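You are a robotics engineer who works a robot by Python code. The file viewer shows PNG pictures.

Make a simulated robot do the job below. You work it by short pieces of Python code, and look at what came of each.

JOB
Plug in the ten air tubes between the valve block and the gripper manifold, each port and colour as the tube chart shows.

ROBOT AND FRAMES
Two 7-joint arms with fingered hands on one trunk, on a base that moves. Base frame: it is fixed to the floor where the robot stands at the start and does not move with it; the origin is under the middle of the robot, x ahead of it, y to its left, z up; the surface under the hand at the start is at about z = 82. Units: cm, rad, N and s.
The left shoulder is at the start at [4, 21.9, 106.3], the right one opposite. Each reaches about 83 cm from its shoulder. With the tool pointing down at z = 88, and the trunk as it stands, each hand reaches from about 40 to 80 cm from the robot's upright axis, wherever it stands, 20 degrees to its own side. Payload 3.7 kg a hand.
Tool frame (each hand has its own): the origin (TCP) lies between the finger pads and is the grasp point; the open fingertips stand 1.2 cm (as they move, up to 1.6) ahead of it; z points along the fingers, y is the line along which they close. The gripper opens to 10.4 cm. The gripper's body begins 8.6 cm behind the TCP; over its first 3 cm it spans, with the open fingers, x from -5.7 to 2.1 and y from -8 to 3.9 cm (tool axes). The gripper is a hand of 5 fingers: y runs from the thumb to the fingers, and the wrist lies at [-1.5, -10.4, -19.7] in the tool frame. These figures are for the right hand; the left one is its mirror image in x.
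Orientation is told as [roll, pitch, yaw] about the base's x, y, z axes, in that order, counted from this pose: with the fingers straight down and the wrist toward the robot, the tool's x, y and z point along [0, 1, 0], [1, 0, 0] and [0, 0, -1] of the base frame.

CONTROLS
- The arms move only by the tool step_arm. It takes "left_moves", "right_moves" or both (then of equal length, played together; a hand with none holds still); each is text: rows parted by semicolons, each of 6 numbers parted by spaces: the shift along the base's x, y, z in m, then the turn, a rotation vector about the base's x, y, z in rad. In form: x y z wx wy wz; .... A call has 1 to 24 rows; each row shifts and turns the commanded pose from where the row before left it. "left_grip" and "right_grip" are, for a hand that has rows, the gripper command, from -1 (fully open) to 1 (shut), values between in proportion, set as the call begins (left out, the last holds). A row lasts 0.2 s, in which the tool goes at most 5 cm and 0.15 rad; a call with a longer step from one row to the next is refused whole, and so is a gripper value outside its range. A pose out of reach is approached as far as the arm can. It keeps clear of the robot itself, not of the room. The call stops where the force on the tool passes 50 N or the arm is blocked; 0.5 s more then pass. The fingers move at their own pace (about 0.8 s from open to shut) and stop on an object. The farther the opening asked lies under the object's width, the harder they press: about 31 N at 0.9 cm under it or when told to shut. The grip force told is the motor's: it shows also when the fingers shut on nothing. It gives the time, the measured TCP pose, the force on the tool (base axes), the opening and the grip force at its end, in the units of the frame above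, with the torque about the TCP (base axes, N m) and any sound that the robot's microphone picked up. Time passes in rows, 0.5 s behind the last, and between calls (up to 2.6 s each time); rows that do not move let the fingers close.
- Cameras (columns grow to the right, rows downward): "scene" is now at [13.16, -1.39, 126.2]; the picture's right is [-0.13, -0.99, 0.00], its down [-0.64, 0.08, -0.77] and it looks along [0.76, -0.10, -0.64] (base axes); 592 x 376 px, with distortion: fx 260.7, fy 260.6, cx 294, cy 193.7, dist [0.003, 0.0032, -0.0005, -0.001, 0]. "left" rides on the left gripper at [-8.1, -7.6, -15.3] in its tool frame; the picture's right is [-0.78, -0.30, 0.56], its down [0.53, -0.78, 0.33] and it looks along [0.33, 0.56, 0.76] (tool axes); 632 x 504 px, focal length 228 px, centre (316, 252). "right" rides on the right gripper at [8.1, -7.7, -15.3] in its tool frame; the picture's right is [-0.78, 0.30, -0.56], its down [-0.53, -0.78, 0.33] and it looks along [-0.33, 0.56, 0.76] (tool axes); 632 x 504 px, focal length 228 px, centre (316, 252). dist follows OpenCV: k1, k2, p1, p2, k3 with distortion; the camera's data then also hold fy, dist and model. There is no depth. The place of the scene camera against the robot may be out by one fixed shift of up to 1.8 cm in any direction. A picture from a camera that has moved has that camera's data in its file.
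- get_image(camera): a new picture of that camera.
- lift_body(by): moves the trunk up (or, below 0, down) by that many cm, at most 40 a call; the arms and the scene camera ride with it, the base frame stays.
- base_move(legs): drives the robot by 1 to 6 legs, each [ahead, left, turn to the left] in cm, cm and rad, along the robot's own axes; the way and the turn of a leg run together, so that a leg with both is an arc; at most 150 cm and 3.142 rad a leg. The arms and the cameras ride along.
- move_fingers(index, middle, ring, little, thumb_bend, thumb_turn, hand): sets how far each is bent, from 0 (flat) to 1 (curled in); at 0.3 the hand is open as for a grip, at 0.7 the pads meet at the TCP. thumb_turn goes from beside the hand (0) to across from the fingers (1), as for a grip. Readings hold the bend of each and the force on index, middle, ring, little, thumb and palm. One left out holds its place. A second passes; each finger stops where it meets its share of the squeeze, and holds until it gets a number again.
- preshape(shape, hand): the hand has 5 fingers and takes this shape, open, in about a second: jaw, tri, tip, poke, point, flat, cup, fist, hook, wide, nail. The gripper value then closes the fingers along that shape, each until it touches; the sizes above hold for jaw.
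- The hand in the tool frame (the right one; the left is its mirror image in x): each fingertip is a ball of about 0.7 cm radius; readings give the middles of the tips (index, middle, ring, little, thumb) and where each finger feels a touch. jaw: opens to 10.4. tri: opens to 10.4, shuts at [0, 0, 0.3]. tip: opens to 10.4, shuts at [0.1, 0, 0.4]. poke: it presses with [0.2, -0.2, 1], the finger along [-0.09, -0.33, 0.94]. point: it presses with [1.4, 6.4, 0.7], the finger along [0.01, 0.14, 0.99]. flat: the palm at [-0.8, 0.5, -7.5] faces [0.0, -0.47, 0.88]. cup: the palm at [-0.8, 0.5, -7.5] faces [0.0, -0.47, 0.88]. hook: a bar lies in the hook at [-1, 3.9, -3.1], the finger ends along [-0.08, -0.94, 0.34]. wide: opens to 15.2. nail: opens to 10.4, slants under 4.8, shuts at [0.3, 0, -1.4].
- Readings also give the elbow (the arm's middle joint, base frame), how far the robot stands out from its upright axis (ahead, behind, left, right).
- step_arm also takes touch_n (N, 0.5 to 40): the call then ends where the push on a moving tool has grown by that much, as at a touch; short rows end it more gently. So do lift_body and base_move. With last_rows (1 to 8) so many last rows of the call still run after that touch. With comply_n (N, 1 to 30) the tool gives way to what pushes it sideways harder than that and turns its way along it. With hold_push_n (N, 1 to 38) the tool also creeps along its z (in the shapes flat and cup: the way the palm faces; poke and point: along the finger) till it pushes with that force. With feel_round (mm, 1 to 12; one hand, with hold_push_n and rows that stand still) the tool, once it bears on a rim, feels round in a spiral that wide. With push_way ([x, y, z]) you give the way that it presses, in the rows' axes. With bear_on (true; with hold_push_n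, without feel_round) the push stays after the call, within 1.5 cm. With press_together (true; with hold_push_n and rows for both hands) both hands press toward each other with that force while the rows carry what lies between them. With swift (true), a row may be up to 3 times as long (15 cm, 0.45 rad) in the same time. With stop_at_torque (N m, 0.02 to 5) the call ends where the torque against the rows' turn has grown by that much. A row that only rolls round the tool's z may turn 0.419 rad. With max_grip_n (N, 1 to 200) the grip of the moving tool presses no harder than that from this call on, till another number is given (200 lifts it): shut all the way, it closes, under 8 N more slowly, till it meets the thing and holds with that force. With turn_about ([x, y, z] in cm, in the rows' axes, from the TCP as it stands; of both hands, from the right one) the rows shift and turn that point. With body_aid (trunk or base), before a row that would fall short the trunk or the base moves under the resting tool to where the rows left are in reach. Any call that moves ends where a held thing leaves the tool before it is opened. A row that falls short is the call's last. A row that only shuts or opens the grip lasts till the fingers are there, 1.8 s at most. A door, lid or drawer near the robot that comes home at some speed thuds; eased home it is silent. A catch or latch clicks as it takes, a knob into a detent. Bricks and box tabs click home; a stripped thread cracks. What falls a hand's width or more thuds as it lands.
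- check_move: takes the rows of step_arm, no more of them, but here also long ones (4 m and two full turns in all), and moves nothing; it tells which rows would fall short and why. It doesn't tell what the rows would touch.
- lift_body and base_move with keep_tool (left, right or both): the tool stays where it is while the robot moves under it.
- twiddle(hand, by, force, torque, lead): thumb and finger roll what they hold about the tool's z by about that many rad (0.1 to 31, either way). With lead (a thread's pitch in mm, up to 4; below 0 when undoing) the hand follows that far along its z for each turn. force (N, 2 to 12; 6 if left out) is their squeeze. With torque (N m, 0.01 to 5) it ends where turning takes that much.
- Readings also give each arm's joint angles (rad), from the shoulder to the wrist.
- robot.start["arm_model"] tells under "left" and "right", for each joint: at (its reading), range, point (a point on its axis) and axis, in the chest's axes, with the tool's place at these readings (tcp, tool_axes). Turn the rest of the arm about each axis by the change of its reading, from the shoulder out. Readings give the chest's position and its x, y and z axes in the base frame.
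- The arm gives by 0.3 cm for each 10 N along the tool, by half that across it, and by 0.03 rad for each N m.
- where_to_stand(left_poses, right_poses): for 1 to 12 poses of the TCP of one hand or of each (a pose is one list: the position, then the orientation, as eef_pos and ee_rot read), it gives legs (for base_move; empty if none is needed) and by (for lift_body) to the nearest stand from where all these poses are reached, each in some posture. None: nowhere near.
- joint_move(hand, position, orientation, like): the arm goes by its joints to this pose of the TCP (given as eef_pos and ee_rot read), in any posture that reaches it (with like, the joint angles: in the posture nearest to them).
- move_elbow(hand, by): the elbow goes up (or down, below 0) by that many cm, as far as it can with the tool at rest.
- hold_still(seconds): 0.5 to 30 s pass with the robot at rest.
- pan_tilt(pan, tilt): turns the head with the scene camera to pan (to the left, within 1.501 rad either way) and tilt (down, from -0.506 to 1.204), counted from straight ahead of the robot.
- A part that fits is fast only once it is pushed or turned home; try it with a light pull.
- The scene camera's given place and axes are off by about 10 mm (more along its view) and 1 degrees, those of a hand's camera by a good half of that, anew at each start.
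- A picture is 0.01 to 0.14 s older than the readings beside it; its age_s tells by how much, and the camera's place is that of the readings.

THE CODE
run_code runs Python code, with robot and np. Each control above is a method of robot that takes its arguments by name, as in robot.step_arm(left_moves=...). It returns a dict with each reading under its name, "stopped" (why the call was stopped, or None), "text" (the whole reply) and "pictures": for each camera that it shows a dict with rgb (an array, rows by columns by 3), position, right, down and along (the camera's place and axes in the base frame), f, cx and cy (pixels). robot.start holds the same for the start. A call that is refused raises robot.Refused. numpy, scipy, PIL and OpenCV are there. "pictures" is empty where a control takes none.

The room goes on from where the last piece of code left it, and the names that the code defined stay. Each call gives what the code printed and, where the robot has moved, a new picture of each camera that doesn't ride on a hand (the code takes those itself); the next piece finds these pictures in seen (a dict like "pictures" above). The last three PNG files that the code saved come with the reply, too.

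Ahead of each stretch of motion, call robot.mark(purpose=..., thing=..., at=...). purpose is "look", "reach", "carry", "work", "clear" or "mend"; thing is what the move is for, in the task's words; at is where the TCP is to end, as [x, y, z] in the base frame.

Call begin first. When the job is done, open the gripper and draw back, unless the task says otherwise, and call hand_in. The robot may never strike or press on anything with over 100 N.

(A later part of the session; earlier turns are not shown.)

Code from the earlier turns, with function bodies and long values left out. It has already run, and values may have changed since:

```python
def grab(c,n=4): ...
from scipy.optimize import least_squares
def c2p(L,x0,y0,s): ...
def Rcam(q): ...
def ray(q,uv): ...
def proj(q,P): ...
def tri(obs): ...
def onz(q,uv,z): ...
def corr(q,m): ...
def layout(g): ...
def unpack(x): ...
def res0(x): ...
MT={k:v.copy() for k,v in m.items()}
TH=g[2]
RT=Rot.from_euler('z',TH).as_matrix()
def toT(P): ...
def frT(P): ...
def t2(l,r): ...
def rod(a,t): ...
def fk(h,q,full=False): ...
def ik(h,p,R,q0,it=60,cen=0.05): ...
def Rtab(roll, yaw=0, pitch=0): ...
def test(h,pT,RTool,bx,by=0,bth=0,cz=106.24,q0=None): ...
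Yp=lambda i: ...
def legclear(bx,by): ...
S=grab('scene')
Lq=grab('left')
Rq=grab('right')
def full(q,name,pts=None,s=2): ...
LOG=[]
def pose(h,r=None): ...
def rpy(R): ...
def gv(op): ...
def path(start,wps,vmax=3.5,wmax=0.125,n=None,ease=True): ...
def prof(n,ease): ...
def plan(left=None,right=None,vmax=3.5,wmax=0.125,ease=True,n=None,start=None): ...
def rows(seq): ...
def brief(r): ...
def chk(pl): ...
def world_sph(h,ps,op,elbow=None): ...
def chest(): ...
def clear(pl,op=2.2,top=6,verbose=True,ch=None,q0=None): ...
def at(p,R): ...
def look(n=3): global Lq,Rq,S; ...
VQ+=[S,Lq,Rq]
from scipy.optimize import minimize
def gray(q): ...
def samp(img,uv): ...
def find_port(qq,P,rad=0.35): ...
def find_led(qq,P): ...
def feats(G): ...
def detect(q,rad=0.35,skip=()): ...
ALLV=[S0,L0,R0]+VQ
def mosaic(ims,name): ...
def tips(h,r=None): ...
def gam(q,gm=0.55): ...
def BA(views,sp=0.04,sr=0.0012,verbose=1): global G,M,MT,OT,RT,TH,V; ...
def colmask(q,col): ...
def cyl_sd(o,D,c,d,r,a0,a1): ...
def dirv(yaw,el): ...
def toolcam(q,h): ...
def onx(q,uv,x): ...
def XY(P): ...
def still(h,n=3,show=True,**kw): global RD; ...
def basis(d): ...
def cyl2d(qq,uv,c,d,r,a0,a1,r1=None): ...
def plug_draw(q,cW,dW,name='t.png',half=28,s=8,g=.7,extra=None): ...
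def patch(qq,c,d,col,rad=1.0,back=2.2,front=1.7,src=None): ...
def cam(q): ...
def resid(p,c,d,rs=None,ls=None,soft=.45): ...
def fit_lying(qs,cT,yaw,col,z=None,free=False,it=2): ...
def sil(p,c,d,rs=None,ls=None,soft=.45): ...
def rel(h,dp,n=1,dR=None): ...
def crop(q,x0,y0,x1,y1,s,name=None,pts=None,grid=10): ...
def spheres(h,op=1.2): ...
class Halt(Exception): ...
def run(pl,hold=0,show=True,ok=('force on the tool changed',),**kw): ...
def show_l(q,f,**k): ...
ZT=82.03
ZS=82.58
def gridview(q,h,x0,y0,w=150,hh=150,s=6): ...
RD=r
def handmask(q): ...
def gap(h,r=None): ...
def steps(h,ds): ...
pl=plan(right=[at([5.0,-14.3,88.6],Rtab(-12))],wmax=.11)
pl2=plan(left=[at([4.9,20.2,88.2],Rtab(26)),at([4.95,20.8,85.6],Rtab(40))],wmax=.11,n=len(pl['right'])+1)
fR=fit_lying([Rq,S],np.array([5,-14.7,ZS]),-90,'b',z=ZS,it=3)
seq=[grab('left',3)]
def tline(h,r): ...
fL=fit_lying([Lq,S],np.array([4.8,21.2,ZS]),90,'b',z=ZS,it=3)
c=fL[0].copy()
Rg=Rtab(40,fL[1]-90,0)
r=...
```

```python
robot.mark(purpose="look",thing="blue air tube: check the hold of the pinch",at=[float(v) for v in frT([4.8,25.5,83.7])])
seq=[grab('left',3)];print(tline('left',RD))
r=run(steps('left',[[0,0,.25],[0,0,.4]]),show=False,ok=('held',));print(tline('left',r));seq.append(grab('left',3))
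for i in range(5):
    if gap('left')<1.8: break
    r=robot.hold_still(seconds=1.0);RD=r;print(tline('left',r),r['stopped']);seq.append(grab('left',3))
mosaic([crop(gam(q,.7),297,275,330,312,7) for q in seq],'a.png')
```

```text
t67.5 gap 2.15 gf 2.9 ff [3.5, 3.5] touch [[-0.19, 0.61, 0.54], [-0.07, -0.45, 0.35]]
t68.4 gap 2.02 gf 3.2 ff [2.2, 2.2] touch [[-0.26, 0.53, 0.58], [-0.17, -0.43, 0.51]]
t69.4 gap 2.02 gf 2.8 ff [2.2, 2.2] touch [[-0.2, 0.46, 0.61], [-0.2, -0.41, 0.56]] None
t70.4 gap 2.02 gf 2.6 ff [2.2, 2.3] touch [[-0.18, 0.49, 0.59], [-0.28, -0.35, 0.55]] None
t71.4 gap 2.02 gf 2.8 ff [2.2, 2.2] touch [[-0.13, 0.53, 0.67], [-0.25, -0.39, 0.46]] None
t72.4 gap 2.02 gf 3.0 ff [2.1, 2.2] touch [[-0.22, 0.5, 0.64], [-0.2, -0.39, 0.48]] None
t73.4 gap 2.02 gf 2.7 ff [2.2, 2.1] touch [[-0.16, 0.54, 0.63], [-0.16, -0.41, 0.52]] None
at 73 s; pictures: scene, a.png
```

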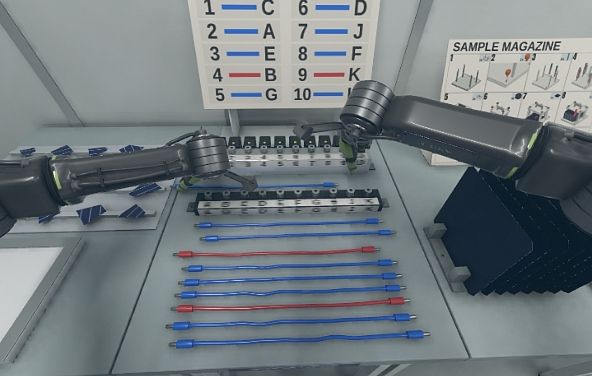

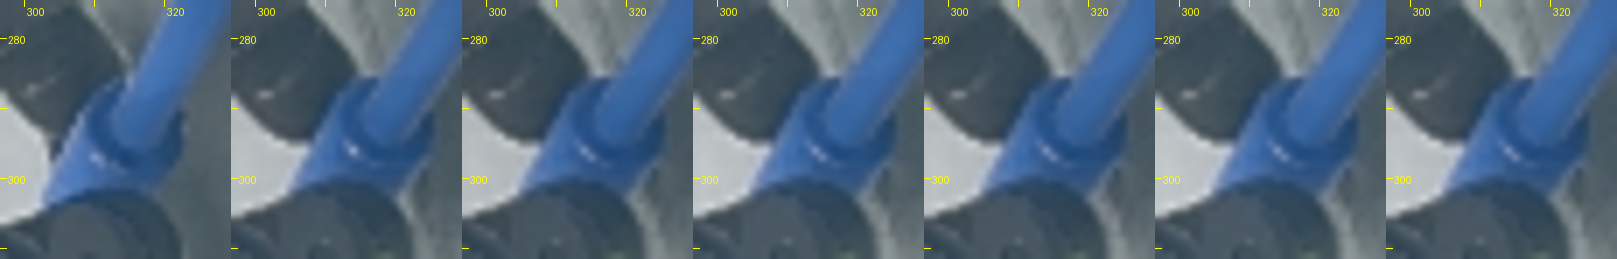

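```python
print(brief(RD));print(RD['left_fingertips'],toT(tips('left')))
look()
for z in (82.55,82.7,82.85,83.0):
    print(fit_lying([Lq],np.array([4.8,25.7,z]),91,'b',z=z,it=2))
print(fit_lying([Lq,S],np.array([4.8,25.7,82.7]),91,'b',it=3))
print(LOG[-1][:1500])
mosaic([crop(gam(Lq,.7),280,230,380,330,6),crop(S,165,165,215,205,12)],'a.png')
```

```text
t=73.4 stopped=None
  l p[ 4.82 25.63 83.85] rpy[39.9 -0.1  1.5] F[-0.1  0.8 -0.4] T[0.   0.03 0.01] op0.56 gf2.7 ff[2.2, 0.1, 0.0, 0.0, 2.1, 0.0] elb[-20.  38. 105.]
  r p[  5.13 -14.33  88.97] rpy[-12.4  -0.2   0.2] F[ 0.5 -1.  -0.3] T[-0.   -0.02  0.04] op1.67 gf0.0 ff[0.0, 0.0, 0.1, 0.0, 0.0, 0.1] elb[-24. -34. 110.]
  {'left_mean force': [-0.22, -0.18, 0.12], 'left_touch': [[-0.16, 0.54, 0.63], None, None, None, [-0.16, -0.41, 0.52]], 'right_mean force': [0.32, -0.12, -0.04]}
[[-0.12, 1.0, 0.39], [0.86, -0.36, -5.4], [2.6, -0.62, -6.12], [3.51, -0.69, -6.68], [0.02, -1.02, 0.27]] [[ 5.81 25.81 83.47]
 [ 3.79 25.79 83.65]]
(array([ 5.5 , 26.34, 82.56]), 87.79810008313324, array([0.55, 2.4 ]), 0.11424305888502997)
(array([ 5.37, 26.08, 82.7 ]), 87.18140009691828, array([0.55, 2.4 ]), 0.10302722875462281)
(array([ 5.24, 25.79, 82.85]), 86.57092539255054, array([0.55, 2.4 ]), 0.094325778856283)
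(array([ 5.1, 25.5, 83. ]), 86.01865305695873, array([0.55, 2.4 ]), 0.08606557822907115)
(array([ 5.37, 26.18, 82.72]), 87.03963069723059, array([0.55, 2.4 ]), 0.10775037040108343)
time_s: 68.4
left_eef_pos: [70.14, 33.08, 83.8]
left_ee_rot: [0.696, 0.001, 0.165]
left_contact_force: [0.4, 1.1, 0.0]
left_torque: [0.01, -0.01, -0.02]
left_opening: 0.56
left_grip_force: 3.2
left_shape: tip
left_bend: [0.67, 0.98, 0.99, 1.0, 0.69, 1.0]
left_finger forces: [2.2, 0.1, 0.0, 0.0, 2.2, 0.1]
left_fingertips: [[-0.12, 1.0, 0.39], [0.86, -0.36, -5.4], [2.6, -0.62, -6.12], [3.51, -0.69, -6.68], [0.02, -1.02, 0.27]]
left_touch: [[-0.26, 0.53, 0.58], -, -, -, [-0.17, -0.43, 0.51]]
left_joint angles: [1.367, 0.717, -1.616, 1.656, 0.522, -1.667, 0.911]
left_elbow: [43.35, 42.1, 105.41]
right_eef_pos: [75.95, -6.5, 88.97]
right_ee_rot: [-0.216, -0.003, 0.141]
right_contact_force: [-0.7, 0.4, 0.3]
right_torque: [0.02, 0.01, -0.04]
right_opening: 1.67
right_grip_force: 0.0
right_shape: tip
right_bend: [0.63, 0.93, 0.95, 0.96, 0.64, 1.0]
right_finger forces: [0.0, 0.1, 0.0, 0.0, 0.1, 0.0]
right_fingertips: [[0.08, 1.65, 0.38], [-0.92, -0.38, -4.75], [-2.56, -0.67, -5.53], [-3.62, -0.75, -6.24], [0.01, -1.71, 0.39]]
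right_joint angles: [1.553, 0.354, -1.6, 1.424, -2.236, 1.312, -2.183]
right_elbow: [49.29, -29.78, 109.86]
left joints allow a turn about the tool's z of: [2.269, -1.745]
trunk travel left (down, up): [-34.2, 12.9]
robot x, y, heading: [14.22, 1.0, -0.004]
stands out: [65.6, 37.7, 48.1, 37.5]
chest position: [15.04, 1.1, 110.43]
chest axes: [[1.0, 0.0001, -0.0028], [-0.0001, 1.0, -0.0007], [0.0028, 0.0007, 1.0]]
head pan, tilt: [0.098, 0.798]
at 73 s; pictures: a.png
```

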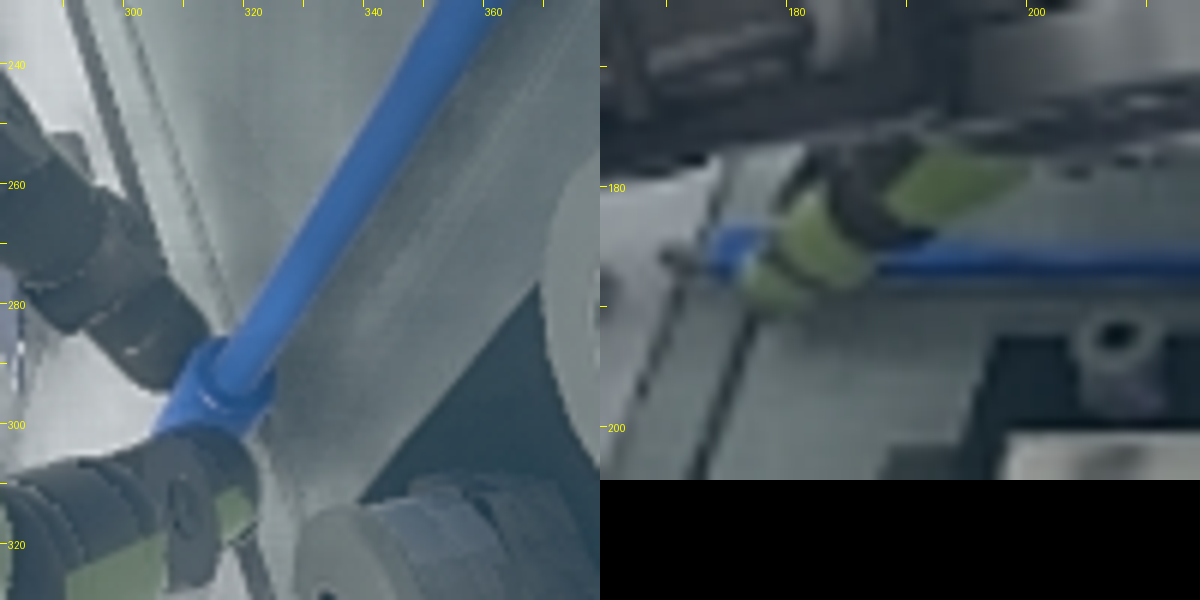

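```python
robot.mark(purpose="carry",thing="blue air tube, left end",at=[float(v) for v in frT([4.8,24,89])])
seq=[grab('left',3)]
r=run(plan(left=[at([4.8,25.2,86.5],Rtab(33,1.5))],vmax=1,wmax=.05),show=False,ok=('held',));print(tline('left',r));seq.append(grab('left',3))
if gap('left')>1.8:
    r=run(plan(left=[at([4.8,23.6,89],Rtab(5,1.5))],vmax=1,wmax=.09),show=False,ok=('held',));print(tline('left',r));seq.append(grab('left',3))
look();mosaic([crop(gam(q,.7),297,270,335,312,7) for q in seq]+[crop(S,150,110,400,210,3,grid=50)],'a.png')
```

```text
t74.7 gap 1.35 gf 3.6 ff [0.0, 0.0] touch []
at 75 s; pictures: scene, a.png
```

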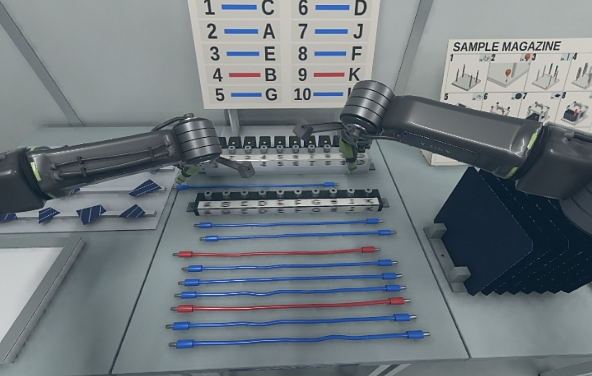

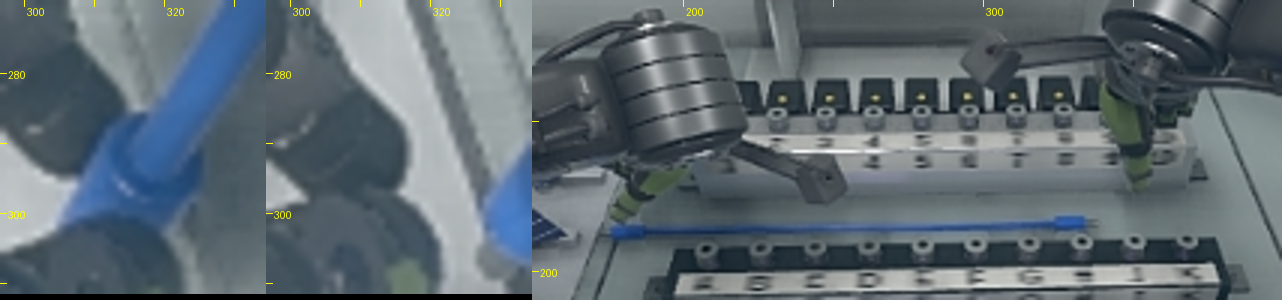

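```python
robot.mark(purpose="mend",thing="blue air tube, left sleeve",at=[float(v) for v in frT([4.9,26.5,81.9])])
look();fL=fit_lying([Lq,S],np.array([4.9,25.7,ZS]),90,'b',z=ZS,it=3);print(fL)
r=robot.preshape(shape='nail',hand='left');RD=r
def PN(h): return np.array([-0.25 if h=='left' else 0.25,0,-1.36])
def atn(h,p,R): return (np.asarray(p,float)-R@PN(h),R)
c=fL[0];Rg=Rtab(42,fL[1]-90,0)
r=run(plan(left=[atn('left',[c[0],c[1],85.2],Rg)],vmax=1,wmax=.06),left_grip=gv(2.1),max_grip_n=20,ok=('held',),hold=2)
print(r['left_fingertips'],toT(tips('left')))
look();fL=fit_lying([Lq,S],c,fL[1],'b',z=ZS,it=2);print(fL);c=fL[0]
r=run(plan(left=[atn('left',[c[0],c[1],84.0],Rg),atn('left',[c[0],c[1],82.4],Rg)],vmax=.3,wmax=.05,ease=False),touch_n=2)
print(r['left_fingertips'],toT(tips('left')))
look();mosaic([crop(gam(Lq,.6),240,220,350,370,5),crop(S,150,150,230,210,8)],'a.png')
```

```text
(array([ 5.22, 26.05, 82.58]), 90.75204949082475, array([0.55, 2.4 ]), 0.039460958701597104)
t=77.5 stopped=None
  l p[ 5.05 27.13 84.29] rpy[42.   0.   0.7] F[-0.  -0.1  0.4] T[-0.02 -0.01  0.02] op2.42 gf11.9 ff[0.0, 0.0, 0.0, 0.0, 0.1, 0.0] elb[-21.  39. 105.]
  r p[  5.13 -14.33  88.97] rpy[-12.4  -0.2   0.2] F[-1.3  0.5  0.3] T[ 0.02 -0.02  0.03] op1.67 gf0.0 ff[0.0, 0.0, 0.1, 0.0, 0.0, 0.0] elb[-24. -34. 110.]
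  {'left_mean force': [-0.01, -0.15, 0.11], 'right_mean force': [0.05, -0.05, 0.24], "left joints allow a turn about the tool's z of": [2.269, -1.92]}
[[-0.34, 1.75, -1.42], [0.92, -0.37, -4.69], [2.49, -0.7, -5.5], [3.63, -0.73, -6.05], [-0.2, -2.0, -1.53]] [[ 6.81 25.95 85.12]
 [ 3.06 25.94 85.29]]
(array([ 5.06, 25.91, 82.58]), 90.90206882226303, array([0.55, 2.4 ]), 0.04016796478541926)
t=80.1 stopped=stopped in row 10 (left hand): the force on the tool changed by as much as was asked; the commanded pose now lies on the row's line, as far along as the tool got
  l p[ 5.14 27.05 82.  ] rpy[41.9  0.1  0.7] F[-0.1 -0.1 -0.4] T[-0.   -0.03  0.  ] op2.11 gf0.1 ff[0.1, 0.1, 0.0, 0.0, 0.3, 0.0] elb[-21.  39. 104.]
  r p[  5.14 -14.35  88.95] rpy[-12.4  -0.1   0.2] F[-0.2  0.2 -0.3] T[-0.01  0.01  0.  ] op1.67 gf0.1 ff[0.0, 0.0, 0.0, 0.1, 0.0, 0.0] elb[-24. -34. 110.]
  {"left joints allow a turn about the tool's z of": [2.094, -1.92], 'stopped in row 10 (left hand)': "the force on the tool changed by as much as was asked; the commanded pose now lies on the row's line, as far along as the tool got"}
[[-0.34, 1.75, -1.42], [0.92, -0.37, -4.69], [2.49, -0.7, -5.5], [3.72, -0.89, -6.21], [-0.19, -1.86, -1.53]] [[ 6.9  25.87 82.83]
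 [ 3.29 25.86 83.02]]
at 80 s; pictures: scene, a.png
```

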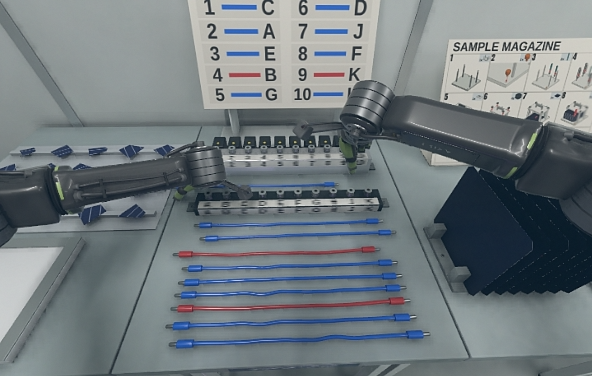

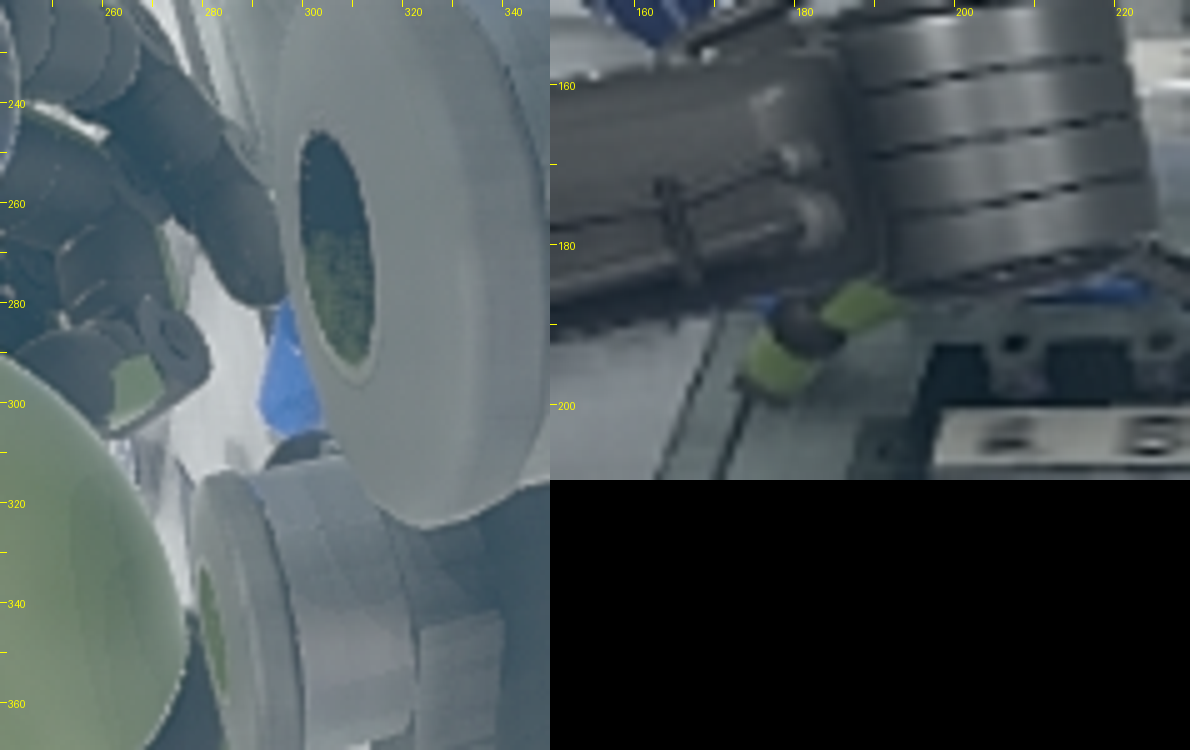

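```python
r=still('left',2,hold_push_n=3,push_way=[0,0,-1]);print(r['left_fingertips'],toT(tips('left')))
r=still('left',3,left_grip=1,max_grip_n=5,hold_push_n=3,push_way=[0,0,-1]);print(r['left_fingertips'],toT(tips('left')),gap('left'))
look();mosaic([crop(gam(Lq,.6),260,250,330,330,6)],'a.png')
```

```text
t=80.8 stopped=None
  l p[ 5.13 27.07 81.97] rpy[41.9 -0.2  0.9] F[-0.8  0.8  4.2] T[-0.06 -0.    0.04] op2.14 gf0.0 ff[2.3, 0.2, 0.0, 0.0, 2.1, 0.0] elb[-21.  39. 104.]
  r p[  5.09 -14.36  89.01] rpy[-12.4  -0.2   0.2] F[-0.3  0.   0.5] T[-0.02  0.04  0.04] op1.67 gf0.0 ff[0.0, 0.0, 0.1, 0.1, 0.1, 0.1] elb[-24. -34. 110.]
  {'left_mean force': [-0.49, 0.3, 2.34], 'left_touch': [[-0.64, 1.44, -0.71], None, None, None, [-0.82, -1.23, -0.74]], 'right_mean force': [-0.06, 0.24, 0.23], "left joints allow a turn about the tool's z of": [2.094, -1.92]}
[[-0.34, 1.75, -1.42], [0.92, -0.37, -4.69], [2.49, -0.7, -5.5], [3.72, -0.89, -6.21], [-0.19, -1.86, -1.53]] [[ 6.9  25.89 82.8 ]
 [ 3.28 25.88 82.98]]
t=81.8 stopped=None
  l p[ 5.18 27.02 82.  ] rpy[41.9 -0.2  0.7] F[0.7 0.  2.4] T[0.   0.02 0.02] op0.97 gf4.7 ff[3.3, 0.1, 0.0, 0.0, 1.0, 0.0] elb[-21.  39. 104.]
  r p[  5.12 -14.36  88.97] rpy[-12.4  -0.2   0.2] F[ 0.6 -1.   0. ] T[0.02 0.02 0.01] op1.67 gf0.2 ff[0.0, 0.0, 0.0, 0.0, 0.0, 0.1] elb[-24. -34. 110.]
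  {'left_mean force': [1.64, 0.5, 4.0], 'left_touch': [[-0.55, 0.6, -0.77], None, None, None, [-0.31, -0.6, -1.41]], 'right_mean force': [-0.21, -0.21, -0.08], "left joints allow a turn about the tool's z of": [2.094, -1.745]}
[[-0.25, 1.08, -1.3], [0.92, -0.37, -4.69], [2.49, -0.7, -5.5], [3.72, -0.89, -6.21], [-0.22, -1.32, -1.45]] [[ 6.27 25.98 82.8 ]
 [ 3.88 25.87 82.93]] 2.4000000000000004
at 82 s; pictures: scene, a.png
```

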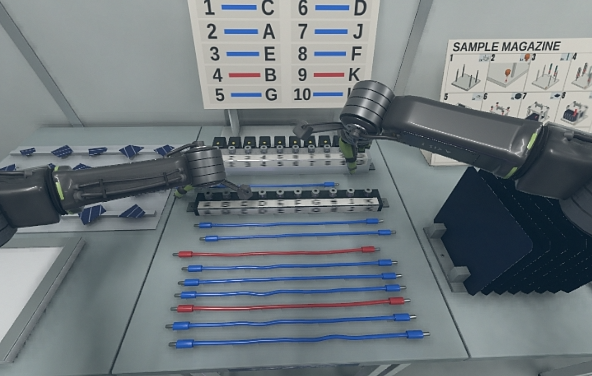

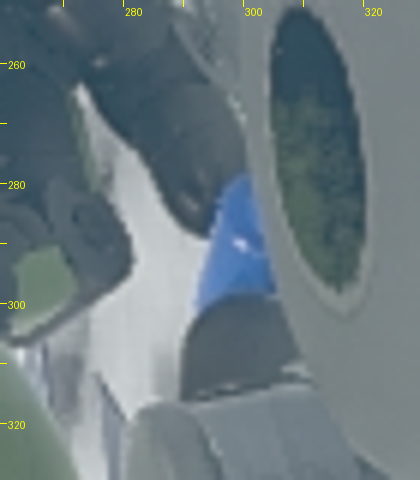

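```python
r=still('left',3,show=False,left_grip=1,max_grip_n=7,hold_push_n=1.5,push_way=[0,0,-1]);print(tline('left',r),r['left_fingertips'])
seq=[grab('left',3)]
robot.mark(purpose="carry",thing="blue air tube, left end",at=[float(v) for v in frT([5,26,86])])
r=run(steps('left',[[0,0,.15],[0,0,.4],[0,0,.8],[0,0,.8]]),show=False,ok=('held',));print(tline('left',r),r['left_fingertips']);seq.append(grab('left',3))
look();mosaic([crop(gam(q,.6),270,260,330,330,7) for q in seq]+[crop(S,150,150,230,210,8)],'a.png')
```

```text
t83.0 gap 2.24 gf 3.3 ff [5.1, 3.3] touch [[-0.4, 0.46, -1.02], [-0.26, -0.63, -1.37]] [[-0.32, 0.99, -1.42], [0.9, -0.41, -5.73], [2.46, -0.68, -6.4], [3.6, -0.67, -6.92], [-0.23, -1.25, -1.6]]
t84.2 gap 2.13 gf 3.1 ff [2.4, 2.4] touch [[-0.27, 0.45, -1.28], [-0.41, -0.56, -1.39]] [[-0.32, 0.99, -1.42], [0.93, -0.37, -5.42], [2.49, -0.64, -6.23], [3.58, -0.8, -6.84], [-0.15, -1.14, -1.62]]
at 84 s; pictures: scene, a.png
```

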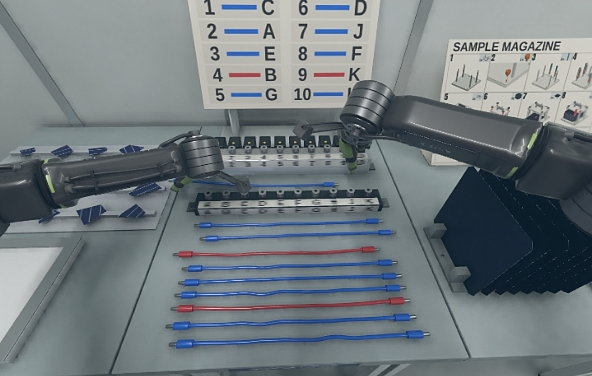

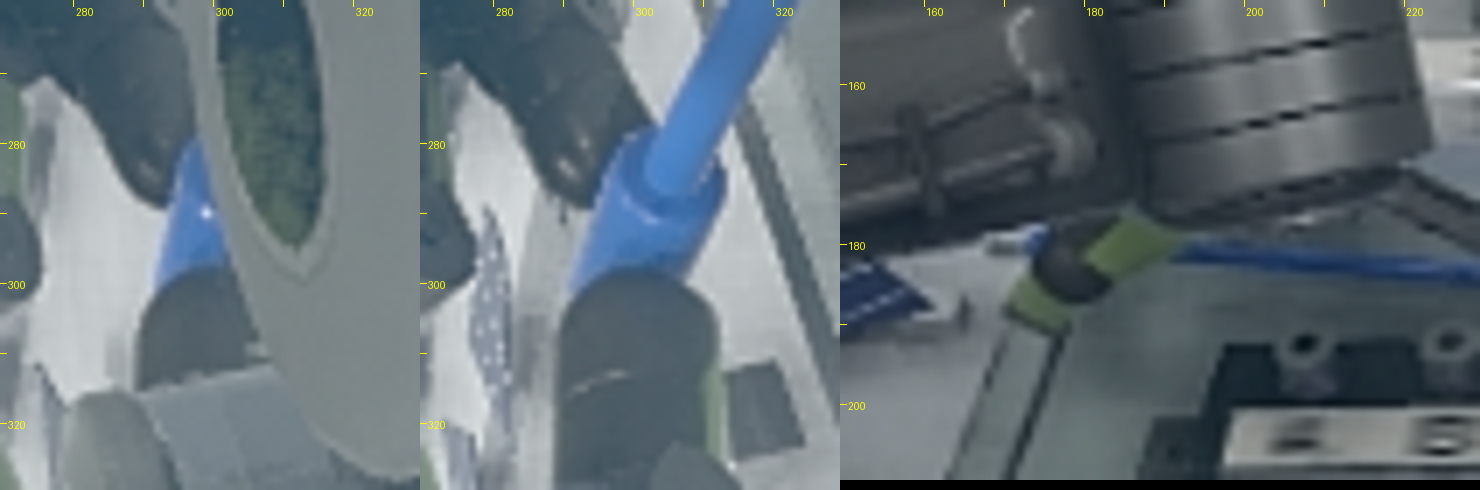

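```python
def inhand_model(x,h):
    """x: n offset, y offset, axial offset, a (rad), out-of-plane tilt -> centre, direction in the tool frame"""
    sg=1 if h=='left' else -1
    d=np.array([sg*np.sin(x[3])*np.cos(x[4]),np.sin(x[4]),np.cos(x[3])*np.cos(x[4])]);n=np.array([-sg*np.cos(x[3]),0,np.sin(x[3])])
    return PN(h)+n*x[0]+np.array([0,x[1],0])+d*x[2],d
def fit_held(h,qs,col,x0,sig=(.3,.06,.6,.3,.1),mu=None,it=3,rd=None):
    p,R=pose(h,rd);pW=frT(p);RW=RT@R;x=np.array(x0,float);mu=np.array(x0 if mu is None else mu,float)
    own=[q for q in qs if q['cam']==h]
    def cq(q):
        cam(q);return corr(q,MT[q['cam']]) if q['cam']==h else cam(q)
    cs=[cq(q) for q in qs]
    def W(y): c,d=inhand_model(y,h);return pW+RW@c,RW@d
    for k in range(it):
        ps=[patch(q,*W(x),col,rad=1.1,back=2.4) for q in cs];ps=[p_ for p_ in ps if p_]
        def f(y): return np.concatenate([resid(p_,*W(y),soft=.45 if k else 1.) for p_ in ps]+[(y-mu)/np.array(sig)*.3])
        s=least_squares(f,x,x_scale=[.1,.1,.1,.05,.05],loss='soft_l1',f_scale=.3,max_nfev=15,jac=lambda y:np.array([(f(y+e)-f(y-e))/.02 for e in np.eye(5)*.01]).T);x=s.x
    return x,W(x),float(np.sqrt(np.mean(s.fun**2)))
def fx(x): return 'n%.2f y%.2f ax%.2f a%.1f tilt%.1f'%(x[0],x[1],x[2],np.degrees(x[3]),np.degrees(x[4]))
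XH={'left':np.array([.2,-.05,0,np.radians(48),0])}
ims=[]
def track(h,qs,col='b',half=24,s=7):
    x,(cW,dW),e=fit_held(h,qs,col,XH[h],mu=np.r_[XH[h][0],np.array(RD[h+'_fingertips'])[[0,4],1].mean(),XH[h][2:4],0]);XH[h]=x
    print('  ',fx(x),'err %.3f'%e,'| centre',toT(cW),'dir',RT.T@dW);ims.append(plug_draw(qs[0],cW,dW,half=half,s=s));return cW,dW
track('left',[Lq,S])
r=run(plan(left=[atn('left',[5,25.4,87.0],Rtab(30,1))],vmax=1,wmax=.06),show=False,ok=('held',));print(tline('left',r));look();track('left',[Lq,S])
if gap('left')>1.8:
    r=run(plan(left=[atn('left',[5,23.6,89.5],Rtab(5,1))],vmax=1,wmax=.09),show=False,ok=('held',));print(tline('left',r));look();track('left',[Lq,S])
mosaic(ims+[crop(S,150,110,400,210,2.5,grid=50)],'a.png')
```

```text
n0.10 y-0.06 ax-0.42 a56.6 tilt-3.5 err 0.056 | centre [ 5.07 25.67 84.78] dir [-0.07  0.99  0.15]
t85.6 gap 2.13 gf 2.9 ff [1.4, 1.6] touch [[0.01, 0.38, -0.78], [0.18, -0.74, -0.82]]
   n0.39 y-0.05 ax-0.45 a73.3 tilt7.4 err 0.047 | centre [ 4.82 24.99 86.53] dir [0.11 0.97 0.23]
t87.3 gap 1.98 gf 2.9 ff [2.4, 2.5] touch [[0.14, 0.37, -0.79], [0.14, -0.71, -0.77]]
   n0.72 y-0.32 ax-0.55 a107.8 tilt3.8 err 0.053 | centre [ 4.86 23.39 88.6 ] dir [0.05 0.92 0.39]
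at 88 s; pictures: scene, a.png
```

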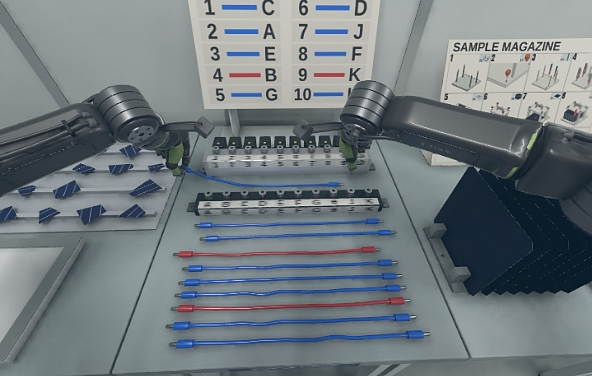

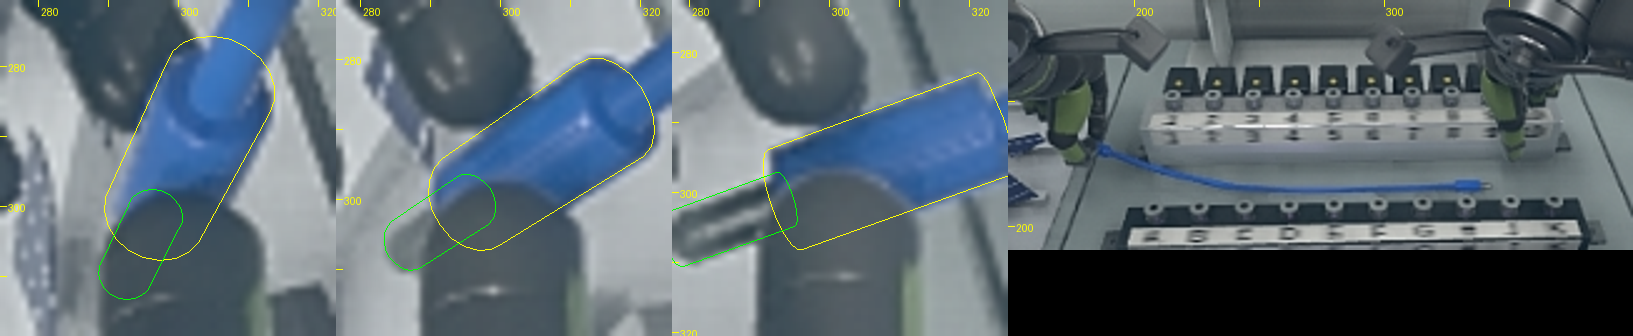

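```python
NSEG=20;LT=33.6
def rod2d(Leg,mp,hold,H,clamp=None,z0=0.3,th0=None):
    """planar tube with both plugs; hold = arc length of the held point from the left sleeve centre; returns nodes (y,z)"""
    ls=np.r_[1.3,1.2,1.2,np.full(NSEG,LT/NSEG),1.2,1.2,1.3];s=np.r_[0,np.cumsum(ls)]-2.5;n=len(ls)
    idx=np.r_[0,0,0,1+np.arange(NSEG),[NSEG+1]*3];w=np.zeros(n+1);w[3:-3]=LT/NSEG;w[3]/=2;w[-4]/=2;w[1]+=mp;w[-2]+=mp
    rad=np.r_[.3,.55,.55,.55,np.full(NSEG-1,.3),.55,.55,.55,.3];k=np.full(NSEG+1,Leg**3/(LT/NSEG));k[[0,-1]]*=2
    def nodes(th):
        a=th[idx];P=np.vstack([[0,0],np.cumsum(np.c_[-np.cos(a),np.sin(a)]*ls[:,None],0)])
        return P-[np.interp(hold,s,P[:,0]),np.interp(hold,s,P[:,1])-H]
    def E(th):
        P=nodes(th);e=.5*(k*np.diff(th)**2).sum()+(w*P[:,1]).sum()+300*(np.minimum(P[:,1]-rad,0)**2).sum()
        if clamp is not None: e+=1e4*(np.interp(hold,(s[1:]+s[:-1])/2,th[idx])-clamp)**2
        return e
    o=minimize(E,np.zeros(NSEG+2) if th0 is None else th0,method='BFGS');return nodes(o.x),o.x,s
def onX(q,uv,X):
    qq=cam(q);o=toT(qq['position']);d=ray(qq,uv)@RT;return o+d*((X-o[0])/d[:,0])[:,None]
m=colmask(S,'b');uv=[]
for u in range(192,326,12):
    col=m[160:192,u];uv.append((u,160+(col*np.arange(32)).sum()/col.sum()))
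Pm=onX(S,np.array(uv),4.9);print(Pm[:,1:].T)
for Leg,mp in [(7,5),(8.5,5),(8.5,15),(10,15),(12,30)]:
    P,th,s_=rod2d(Leg,mp,0,88.6-ZT);print(Leg,mp,np.interp(-Pm[:,1],-(P[:,0]+23.4),P[:,1]+ZT),'top slope',np.degrees(th[0]).round(),'end Y',(P[-3,0]+23.4).round(1))
print(fit_lying([S,Rq],np.array([4.8,-11,ZS]),-90,'b',z=ZS,it=3))
```

```text
[[22.03 19.62 17.13 14.5  11.77  8.91  6.01  3.08  0.13 -2.83 -5.8  -8.77]
 [87.91 86.68 85.36 84.29 83.44 83.07 82.84 82.75 82.75 82.74 82.8  82.85]]
7 5 [87.29 85.22 83.69 82.79 82.39 82.32 82.33 82.33 82.33 82.33 82.41 82.54] top slope -44.0 end Y -10.7
8.5 5 [87.51 85.7  84.24 83.2  82.58 82.34 82.32 82.33 82.33 82.34 82.42 82.53] top slope -39.0 end Y -10.9
8.5 15 [87.63 85.95 84.5  83.39 82.69 82.38 82.32 82.33 82.33 82.34 82.43 82.54] top slope -35.0 end Y -11.0
10 15 [87.74 86.24 84.9  83.78 82.98 82.52 82.35 82.32 82.33 82.36 82.44 82.54] top slope -32.0 end Y -11.2
12 30 [87.92 86.71 85.52 84.43 83.54 82.89 82.51 82.34 82.32 82.36 82.45 82.53] top slope -26.0 end Y -11.4
(array([  5.25, -11.39,  82.58]), -89.76453859593471, array([0.55, 2.4 ]), 0.04557699622024346)
at 88 s; pictures: none, as the robot has not moved
```

```python
LEG,MP=9.3,12
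for H in (12,15,18):
    P,th,s_=rod2d(LEG,MP,0,H);i=np.argmin(abs(s_-18));print('end hold',H,'top',np.degrees(th[0]).round(),'mid',P[i].round(1),np.degrees(th[10]).round(),'far sleeve',P[-3].round(1),np.degrees(th[-1]).round())
for H in (8,12,14,16,20):
    P,th,s_=rod2d(LEG,MP,18,H);print('mid hold',H,'sleeve',P[2].round(1),'tip',P[0].round(1),'slope',np.degrees(th[0]).round())
for cl in (90,60,30,0):
    P,th,s_=rod2d(LEG,MP,0,40,clamp=np.radians(cl),th0=np.radians(np.linspace(cl,-85,NSEG+2)));print('clamped',cl,'top',(P[:,1].max()-40).round(1),'far sleeve',(P[-3]-[0,40]).round(1),np.degrees(th[-1]).round())
```

```text
end hold 12 top -56.0 mid [-13.3   0.7] -14.0 far sleeve [-31.3   0.5] 0.0
end hold 15 top -67.0 mid [-11.    1.4] -25.0 far sleeve [-28.9   0.5] 0.0
end hold 18 top -75.0 mid [-8.5  2.6] -37.0 far sleeve [-26.    0.5] 1.0
mid hold 8 sleeve [16.5  1.2] tip [18.9  0.3] slope 21.0
mid hold 12 sleeve [14.5  1.9] tip [16.4  0.3] slope 42.0
mid hold 14 sleeve [12.9  2.3] tip [14.4  0.3] slope 54.0
mid hold 16 sleeve [10.6  2.6] tip [11.5  0.3] slope 68.0
mid hold 20 sleeve [8.7 5.6] tip [9.3 3.1] slope 78.0
clamped 90 top 3.5 far sleeve [ -9.7 -24.7] -89.0
clamped 60 top 2.1 far sleeve [ -9.8 -27.3] -89.0
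clamped 30 top 0.9 far sleeve [ -9.1 -29.9] -89.0
clamped 0 top 0.0 far sleeve [ -7.7 -32.4] -90.0
at 88 s; pictures: none, as the robot has not moved
```

```python
robot.mark(purpose="carry",thing="blue air tube: lift it out from between the blocks",at=[float(v) for v in frT([4.9,19,125])])
L=lambda Y,H,roll,X=4.95:atn('left',[X,Y,ZT+H],Rtab(roll))
pl=plan(left=[L(22.5,12,31),L(21.5,15,42),L(21,18,50),L(20.5,25,58),L(20,32,60),L(19,43,60)],right=[at([0,-14,96],Rtab(5)),at([-10,-10,96],Rtab(22))],vmax=2.8,wmax=.1)
clear(pl,op=1.2);print(chk(pl))
r=run(pl,ok=('held',));print(tline('left',r))
look();ims=[];XH['left'][3]=np.radians(118);track('left',[Lq]);mosaic(ims+[full(Rq,None,s=1)],'a.png')
```

```text
rows 19 [((2.9, 'itip', 0), ('r', 'valve')), ((3.4, 'idip', 0), ('l', 'valve')), ((3.4, 'ttip', 0), ('r', 'mports')), ((4.0, 'ttip', 0), ('r', 'man')), ((4.4, 'ttip', 0), ('l', 'man')), ((4.5, 'ipip', 0), ('r', 'vports'))] LR (7.9, 'wrist/cam', 9) {'left': array([0.  , 0.21]), 'right': array([0.  , 0.39])}
(19, 'every row is in reach')
t=89.0 stopped=stopped in row 4 (left hand): the held thing left the tool; the commanded pose is now the measured one
  l p[ 5.02 24.   89.41] rpy[14.3 -0.1  0.5] F[ 0.2  0.5 -0.1] T[-0.02 -0.02 -0.02] op0.02 gf4.8 ff[0.0, 0.0, 0.1, 0.0, 0.0, 0.0] elb[-24.  43. 107.]
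  r p[  4.44 -14.31  90.96] rpy[-9.4 -0.2  0.2] F[-0.4  0.6 -0.6] T[-0.02  0.   -0.01] op1.67 gf0.1 ff[0.0, 0.0, 0.1, 0.1, 0.1, 0.0] elb[-25. -35. 111.]
  {"left joints allow a turn about the tool's z of": [2.269, -2.269], "right joints allow a turn about the tool's z of": [1.571, -0.524], 'stopped in row 4 (left hand)': 'the held thing left the tool; the commanded pose is now the measured one'}
t89.0 gap 1.26 gf 4.8 ff [0.0, 0.0] touch []
   n0.60 y-0.16 ax0.05 a197.4 tilt-4.2 err 0.084 | centre [ 4.85 23.9  91.02] dir [-0.07 -0.53  0.85]
at 89 s; pictures: scene, a.png
```

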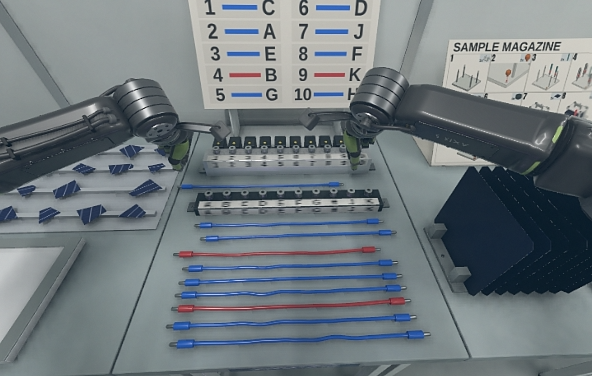

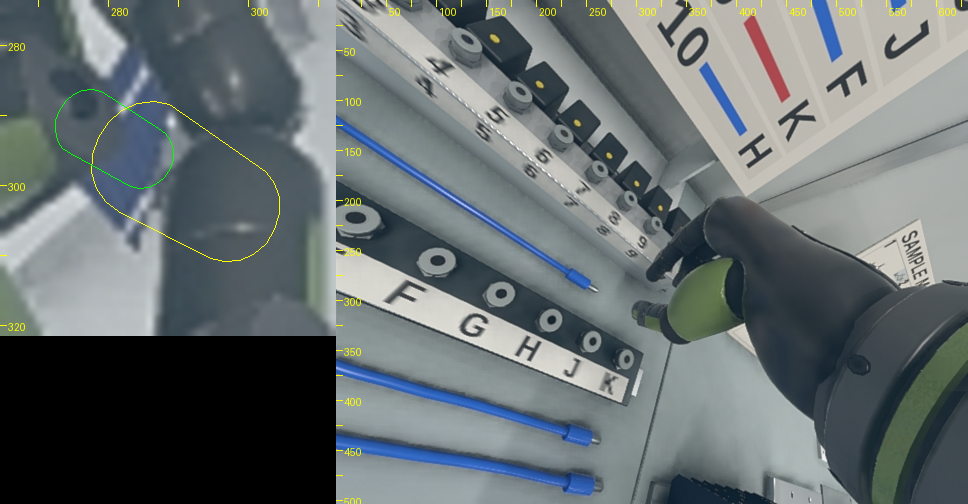

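```python
robot.mark(purpose="reach",thing="front blue air tube, by its middle",at=[float(v) for v in frT([-29,-1.4,81.5])])
def basepose(r=None):
    x,y,th=(r or RD)['robot x, y, heading'];p=toT([x,y,0]);return p[0],p[1],np.degrees(th-TH)
def drive(X,Y,hd,**kw):
    global RD
    x,y,th=RD['robot x, y, heading'];d=frT([X,Y,0])[:2]-[x,y];dth=np.radians(hd)+TH-th
    a=th+dth/2;k=1 if abs(dth)<1e-6 else (dth/2)/np.sin(dth/2)
    leg=[float(k*(np.cos(a)*d[0]+np.sin(a)*d[1])),float(k*(-np.sin(a)*d[0]+np.cos(a)*d[1])),float(dth)]
    r=robot.base_move(legs=[leg],**kw);RD=r;print('base',np.round(basepose(),1),r['stopped'],'t',r['time_s'])
    if r['stopped']: raise Halt(r['stopped'])
    return r
print(basepose())
RD=robot.preshape(shape='tri',hand='left');print(RD['left_fingertips'])
RD=robot.preshape(shape='nail',hand='right')
drive(-66,2,-8)
print(brief(RD))
def trace(q,col,p0,p1,z,n=15,half=1.2):
    """centre line of a lying tube between two table points"""
    qq=cam(q);m=colmask(q,col);out=[]
    for t in np.linspace(0,1,n):
        c=np.array(p0)*(1-t)+np.array(p1)*t;o=np.arange(-half,half+.01,.05);P=np.c_[c[0]+o,np.full(len(o),c[1]),np.full(len(o),z)]
        w=samp(m,proj(qq,frT(P)))
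        if w.sum()>3: out.append((c[0]+(w*o).sum()/w.sum(),c[1]))
    return np.array(out)
print(trace(VQ[0],'b',[-29,6],[-29,-9],ZT+.3,11).T)
pl=plan(right=[atn('right',[-22,-5,93],Rtab(0)),atn('right',[-29,-1.4,86.5],Rtab(0))],left=[at([-20,24,99],Rtab(-10))])
clear(pl,op=3);print(chk(pl))
```

```text
(np.float64(-54.98832623802857), np.float64(1.5909389581189646), np.float64(-8.13940555541126))
[[-0.69, 5.57, 0.43], [0.88, 5.03, 0.47], [2.51, -0.73, -5.53], [3.56, -0.8, -6.19], [-0.06, -5.79, 0.18]]
base [-65.8   1.9  -8.1] None t 92.6
t=92.6 stopped=None
  l p[-6.26 24.44 89.62] rpy[14.3 -0.3  0.8] F[ 0.2 -0.3  0.7] T[ 0.03 -0.01  0.01] op10.30 gf0.1 ff[0.1, 0.0, 0.1, 0.0, 0.1, 0.1] elb[-35.  44. 107.]
  r p[ -6.76 -13.79  91.09] rpy[-9.4 -0.3  0.2] F[ 0.7  0.9 -0.5] T[-0.03  0.01 -0.04] op9.70 gf0.1 ff[0.0, 0.0, 0.0, 0.1, 0.0, 0.0] elb[-36. -35. 111.]
[[-29.15 -29.13 -29.14 -29.12 -29.2  -29.24 -29.29 -29.19 -28.99 -29.04 -29.23]
 [  6.     4.5    3.     1.5   -0.    -1.5   -3.    -4.5   -6.    -7.5   -9.  ]]
rows 10 [((3.2, 'tip2', 10), ('r', 'table')), ((5.2, 'itip', 0), ('l', 'man')), ((5.4, 'itip', 0), ('r', 'mports')), ((5.6, 'itip', 0), ('r', 'man')), ((5.8, 'ttip', 0), ('l', 'solar')), ((6.5, 'itip', 0), ('l', 'mports'))] LR (10.0, 'cam/cam', 4) {'left': array([0.  , 0.26]), 'right': array([0. , 0.3])}
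(10, 'every row is in reach')
at 94 s; pictures: scene
```

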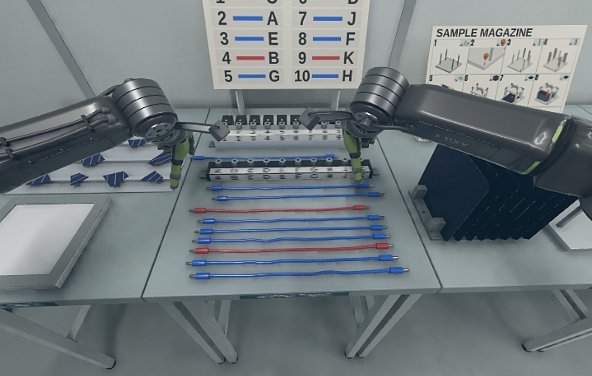

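```python
r=run(pl,right_grip=gv(1.6),left_grip=gv(4.5),max_grip_n=20,ok=('held',),hold=1)
print(r['right_fingertips'],r['left_fingertips'])
look()
for q in (S,Lq,Rq): detect(q)
print([len(q['obs']) for q in (S,Lq,Rq)])
T=trace(Rq,'b',[-29.2,2],[-29.2,-3],ZT+.3,6);print(T.T);print(trace(S,'b',[-29.2,2],[-29.2,-3],ZT+.3,6).T)
mosaic([crop(gam(Rq,.7),200,180,420,400,3,grid=20)],'a.png')
```

```text
t=98.1 stopped=None
  l p[-19.77  23.94  99.23] rpy[-10.    0.1  -0.1] F[-0.4 -0.   0.3] T[0.02 0.03 0.03] op4.23 gf0.0 ff[0.0, 0.0, 0.1, 0.0, 0.0, 0.1] elb[-46.  52. 110.]
  r p[-28.9   -1.63  85.03] rpy[0.1 0.1 0.1] F[-0.3 -0.8  0.2] T[-0.01  0.    0.02] op1.54 gf0.0 ff[0.0, 0.0, 0.0, 0.0, 0.0, 0.1] elb[-35. -32. 106.]
  {"left joints allow a turn about the tool's z of": [3.84, -2.094], "right joints allow a turn about the tool's z of": [4.887, -1.222]}
[[0.27, 1.53, -1.42], [-0.92, -0.38, -4.75], [-2.56, -0.67, -5.53], [-3.62, -0.75, -6.24], [0.2, -1.63, -1.47]] [[-0.87, 2.93, 0.36], [0.9, 2.85, 0.33], [2.51, -0.73, -5.53], [3.56, -0.8, -6.19], [0.03, -2.97, 0.27]]
[26, 28, 12]
[[-29.08 -29.09 -29.16 -29.19 -29.23]
 [  2.     1.    -0.    -1.    -2.  ]]
[[-29.05 -29.08 -29.15]
 [  2.     1.    -0.  ]]
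at 98 s; pictures: scene, a.png
```

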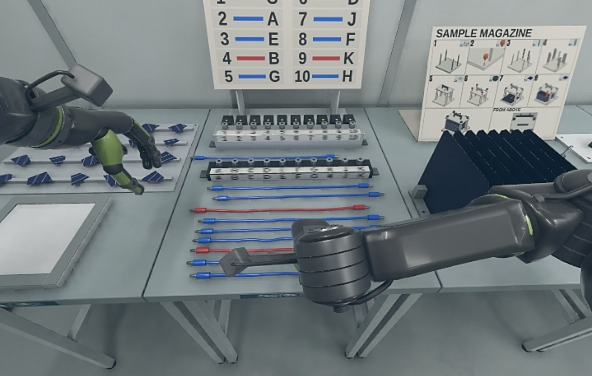

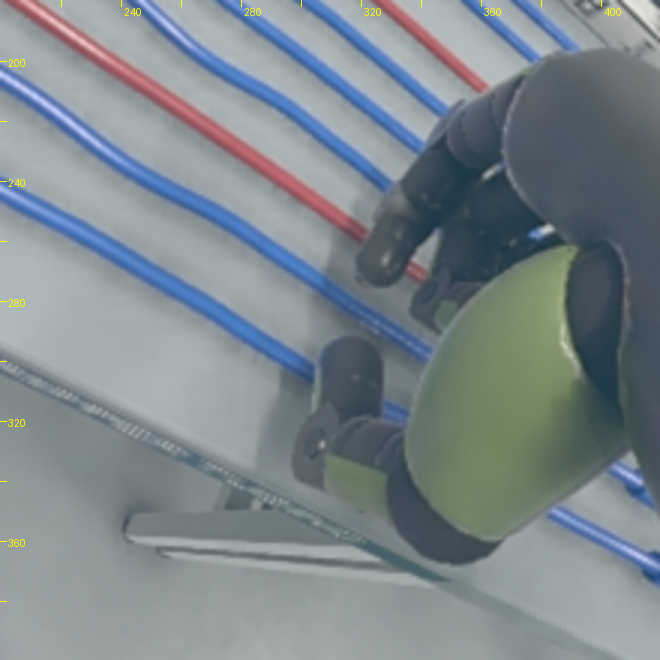

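```python
ALLV+= [S,Lq,Rq]
Rg=Rtab(0,-2)
r=run(plan(right=[atn('right',[-29.25,-1.4,83.6],Rg)],vmax=1.2),show=False)
r=run(plan(right=[atn('right',[-29.25,-1.4,82.4],Rg)],vmax=.25,ease=False),touch_n=2)
r=still('right',4,show=False,right_grip=1,max_grip_n=7,hold_push_n=2,push_way=[0,0,-1]);print(tline('right',r),r['right_fingertips'],pose('right')[0])
seq=[grab('right',3)]
robot.mark(purpose="carry",thing="front blue air tube",at=[float(v) for v in frT([-29,-1.4,84])])
r=run(steps('right',[[0,0,.15],[0,0,.5],[0,0,.8],[0,0,.8]]),show=False,ok=('held',));print(tline('right',r),r['right_fingertips']);seq.append(grab('right',3))
mosaic([crop(gam(q,.6),290,250,350,320,8) for q in seq],'a.png')
```

```text
t=100.7 stopped=stopped in row 5 (right hand): the force on the tool changed by as much as was asked; the commanded pose now lies on the row's line, as far along as the tool got
  l p[-19.77  23.99  99.21] rpy[-10.    0.2  -0.1] F[0.7 0.1 0.6] T[0. 0. 0.] op4.23 gf0.1 ff[0.0, 0.0, 0.1, 0.1, 0.0, 0.0] elb[-46.  52. 110.]
  r p[-29.16  -1.5   81.54] rpy[ 0.2 -0.1 -2. ] F[-0.3  0.6  2.4] T[ 0.   -0.07  0.03] op1.53 gf0.1 ff[0.0, 0.0, 0.0, 0.0, 0.1, 0.1] elb[-36. -32. 104.]
  {"right joints allow a turn about the tool's z of": [4.887, -1.222], 'stopped in row 5 (right hand)': "the force on the tool changed by as much as was asked; the commanded pose now lies on the row's line, as far along as the tool got"}
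t102.8 gap 1.53 gf 7.3 ff [0.0, 0.1] touch [] [[0.4, 0.3, -1.41], [-0.87, -0.37, -5.38], [-2.58, -0.72, -6.23], [-3.61, -0.78, -6.84], [0.28, -1.23, -1.55]] [-29.29  -1.6   81.6 ]
t104.3 gap 1.28 gf 7.3 ff [0.0, 0.0] touch [] [[0.51, 0.26, -1.33], [-0.85, -0.31, -5.86], [-2.52, -0.52, -6.61], [-3.72, -0.48, -7.13], [0.36, -1.02, -1.53]]
at 104 s; pictures: scene, a.png
```

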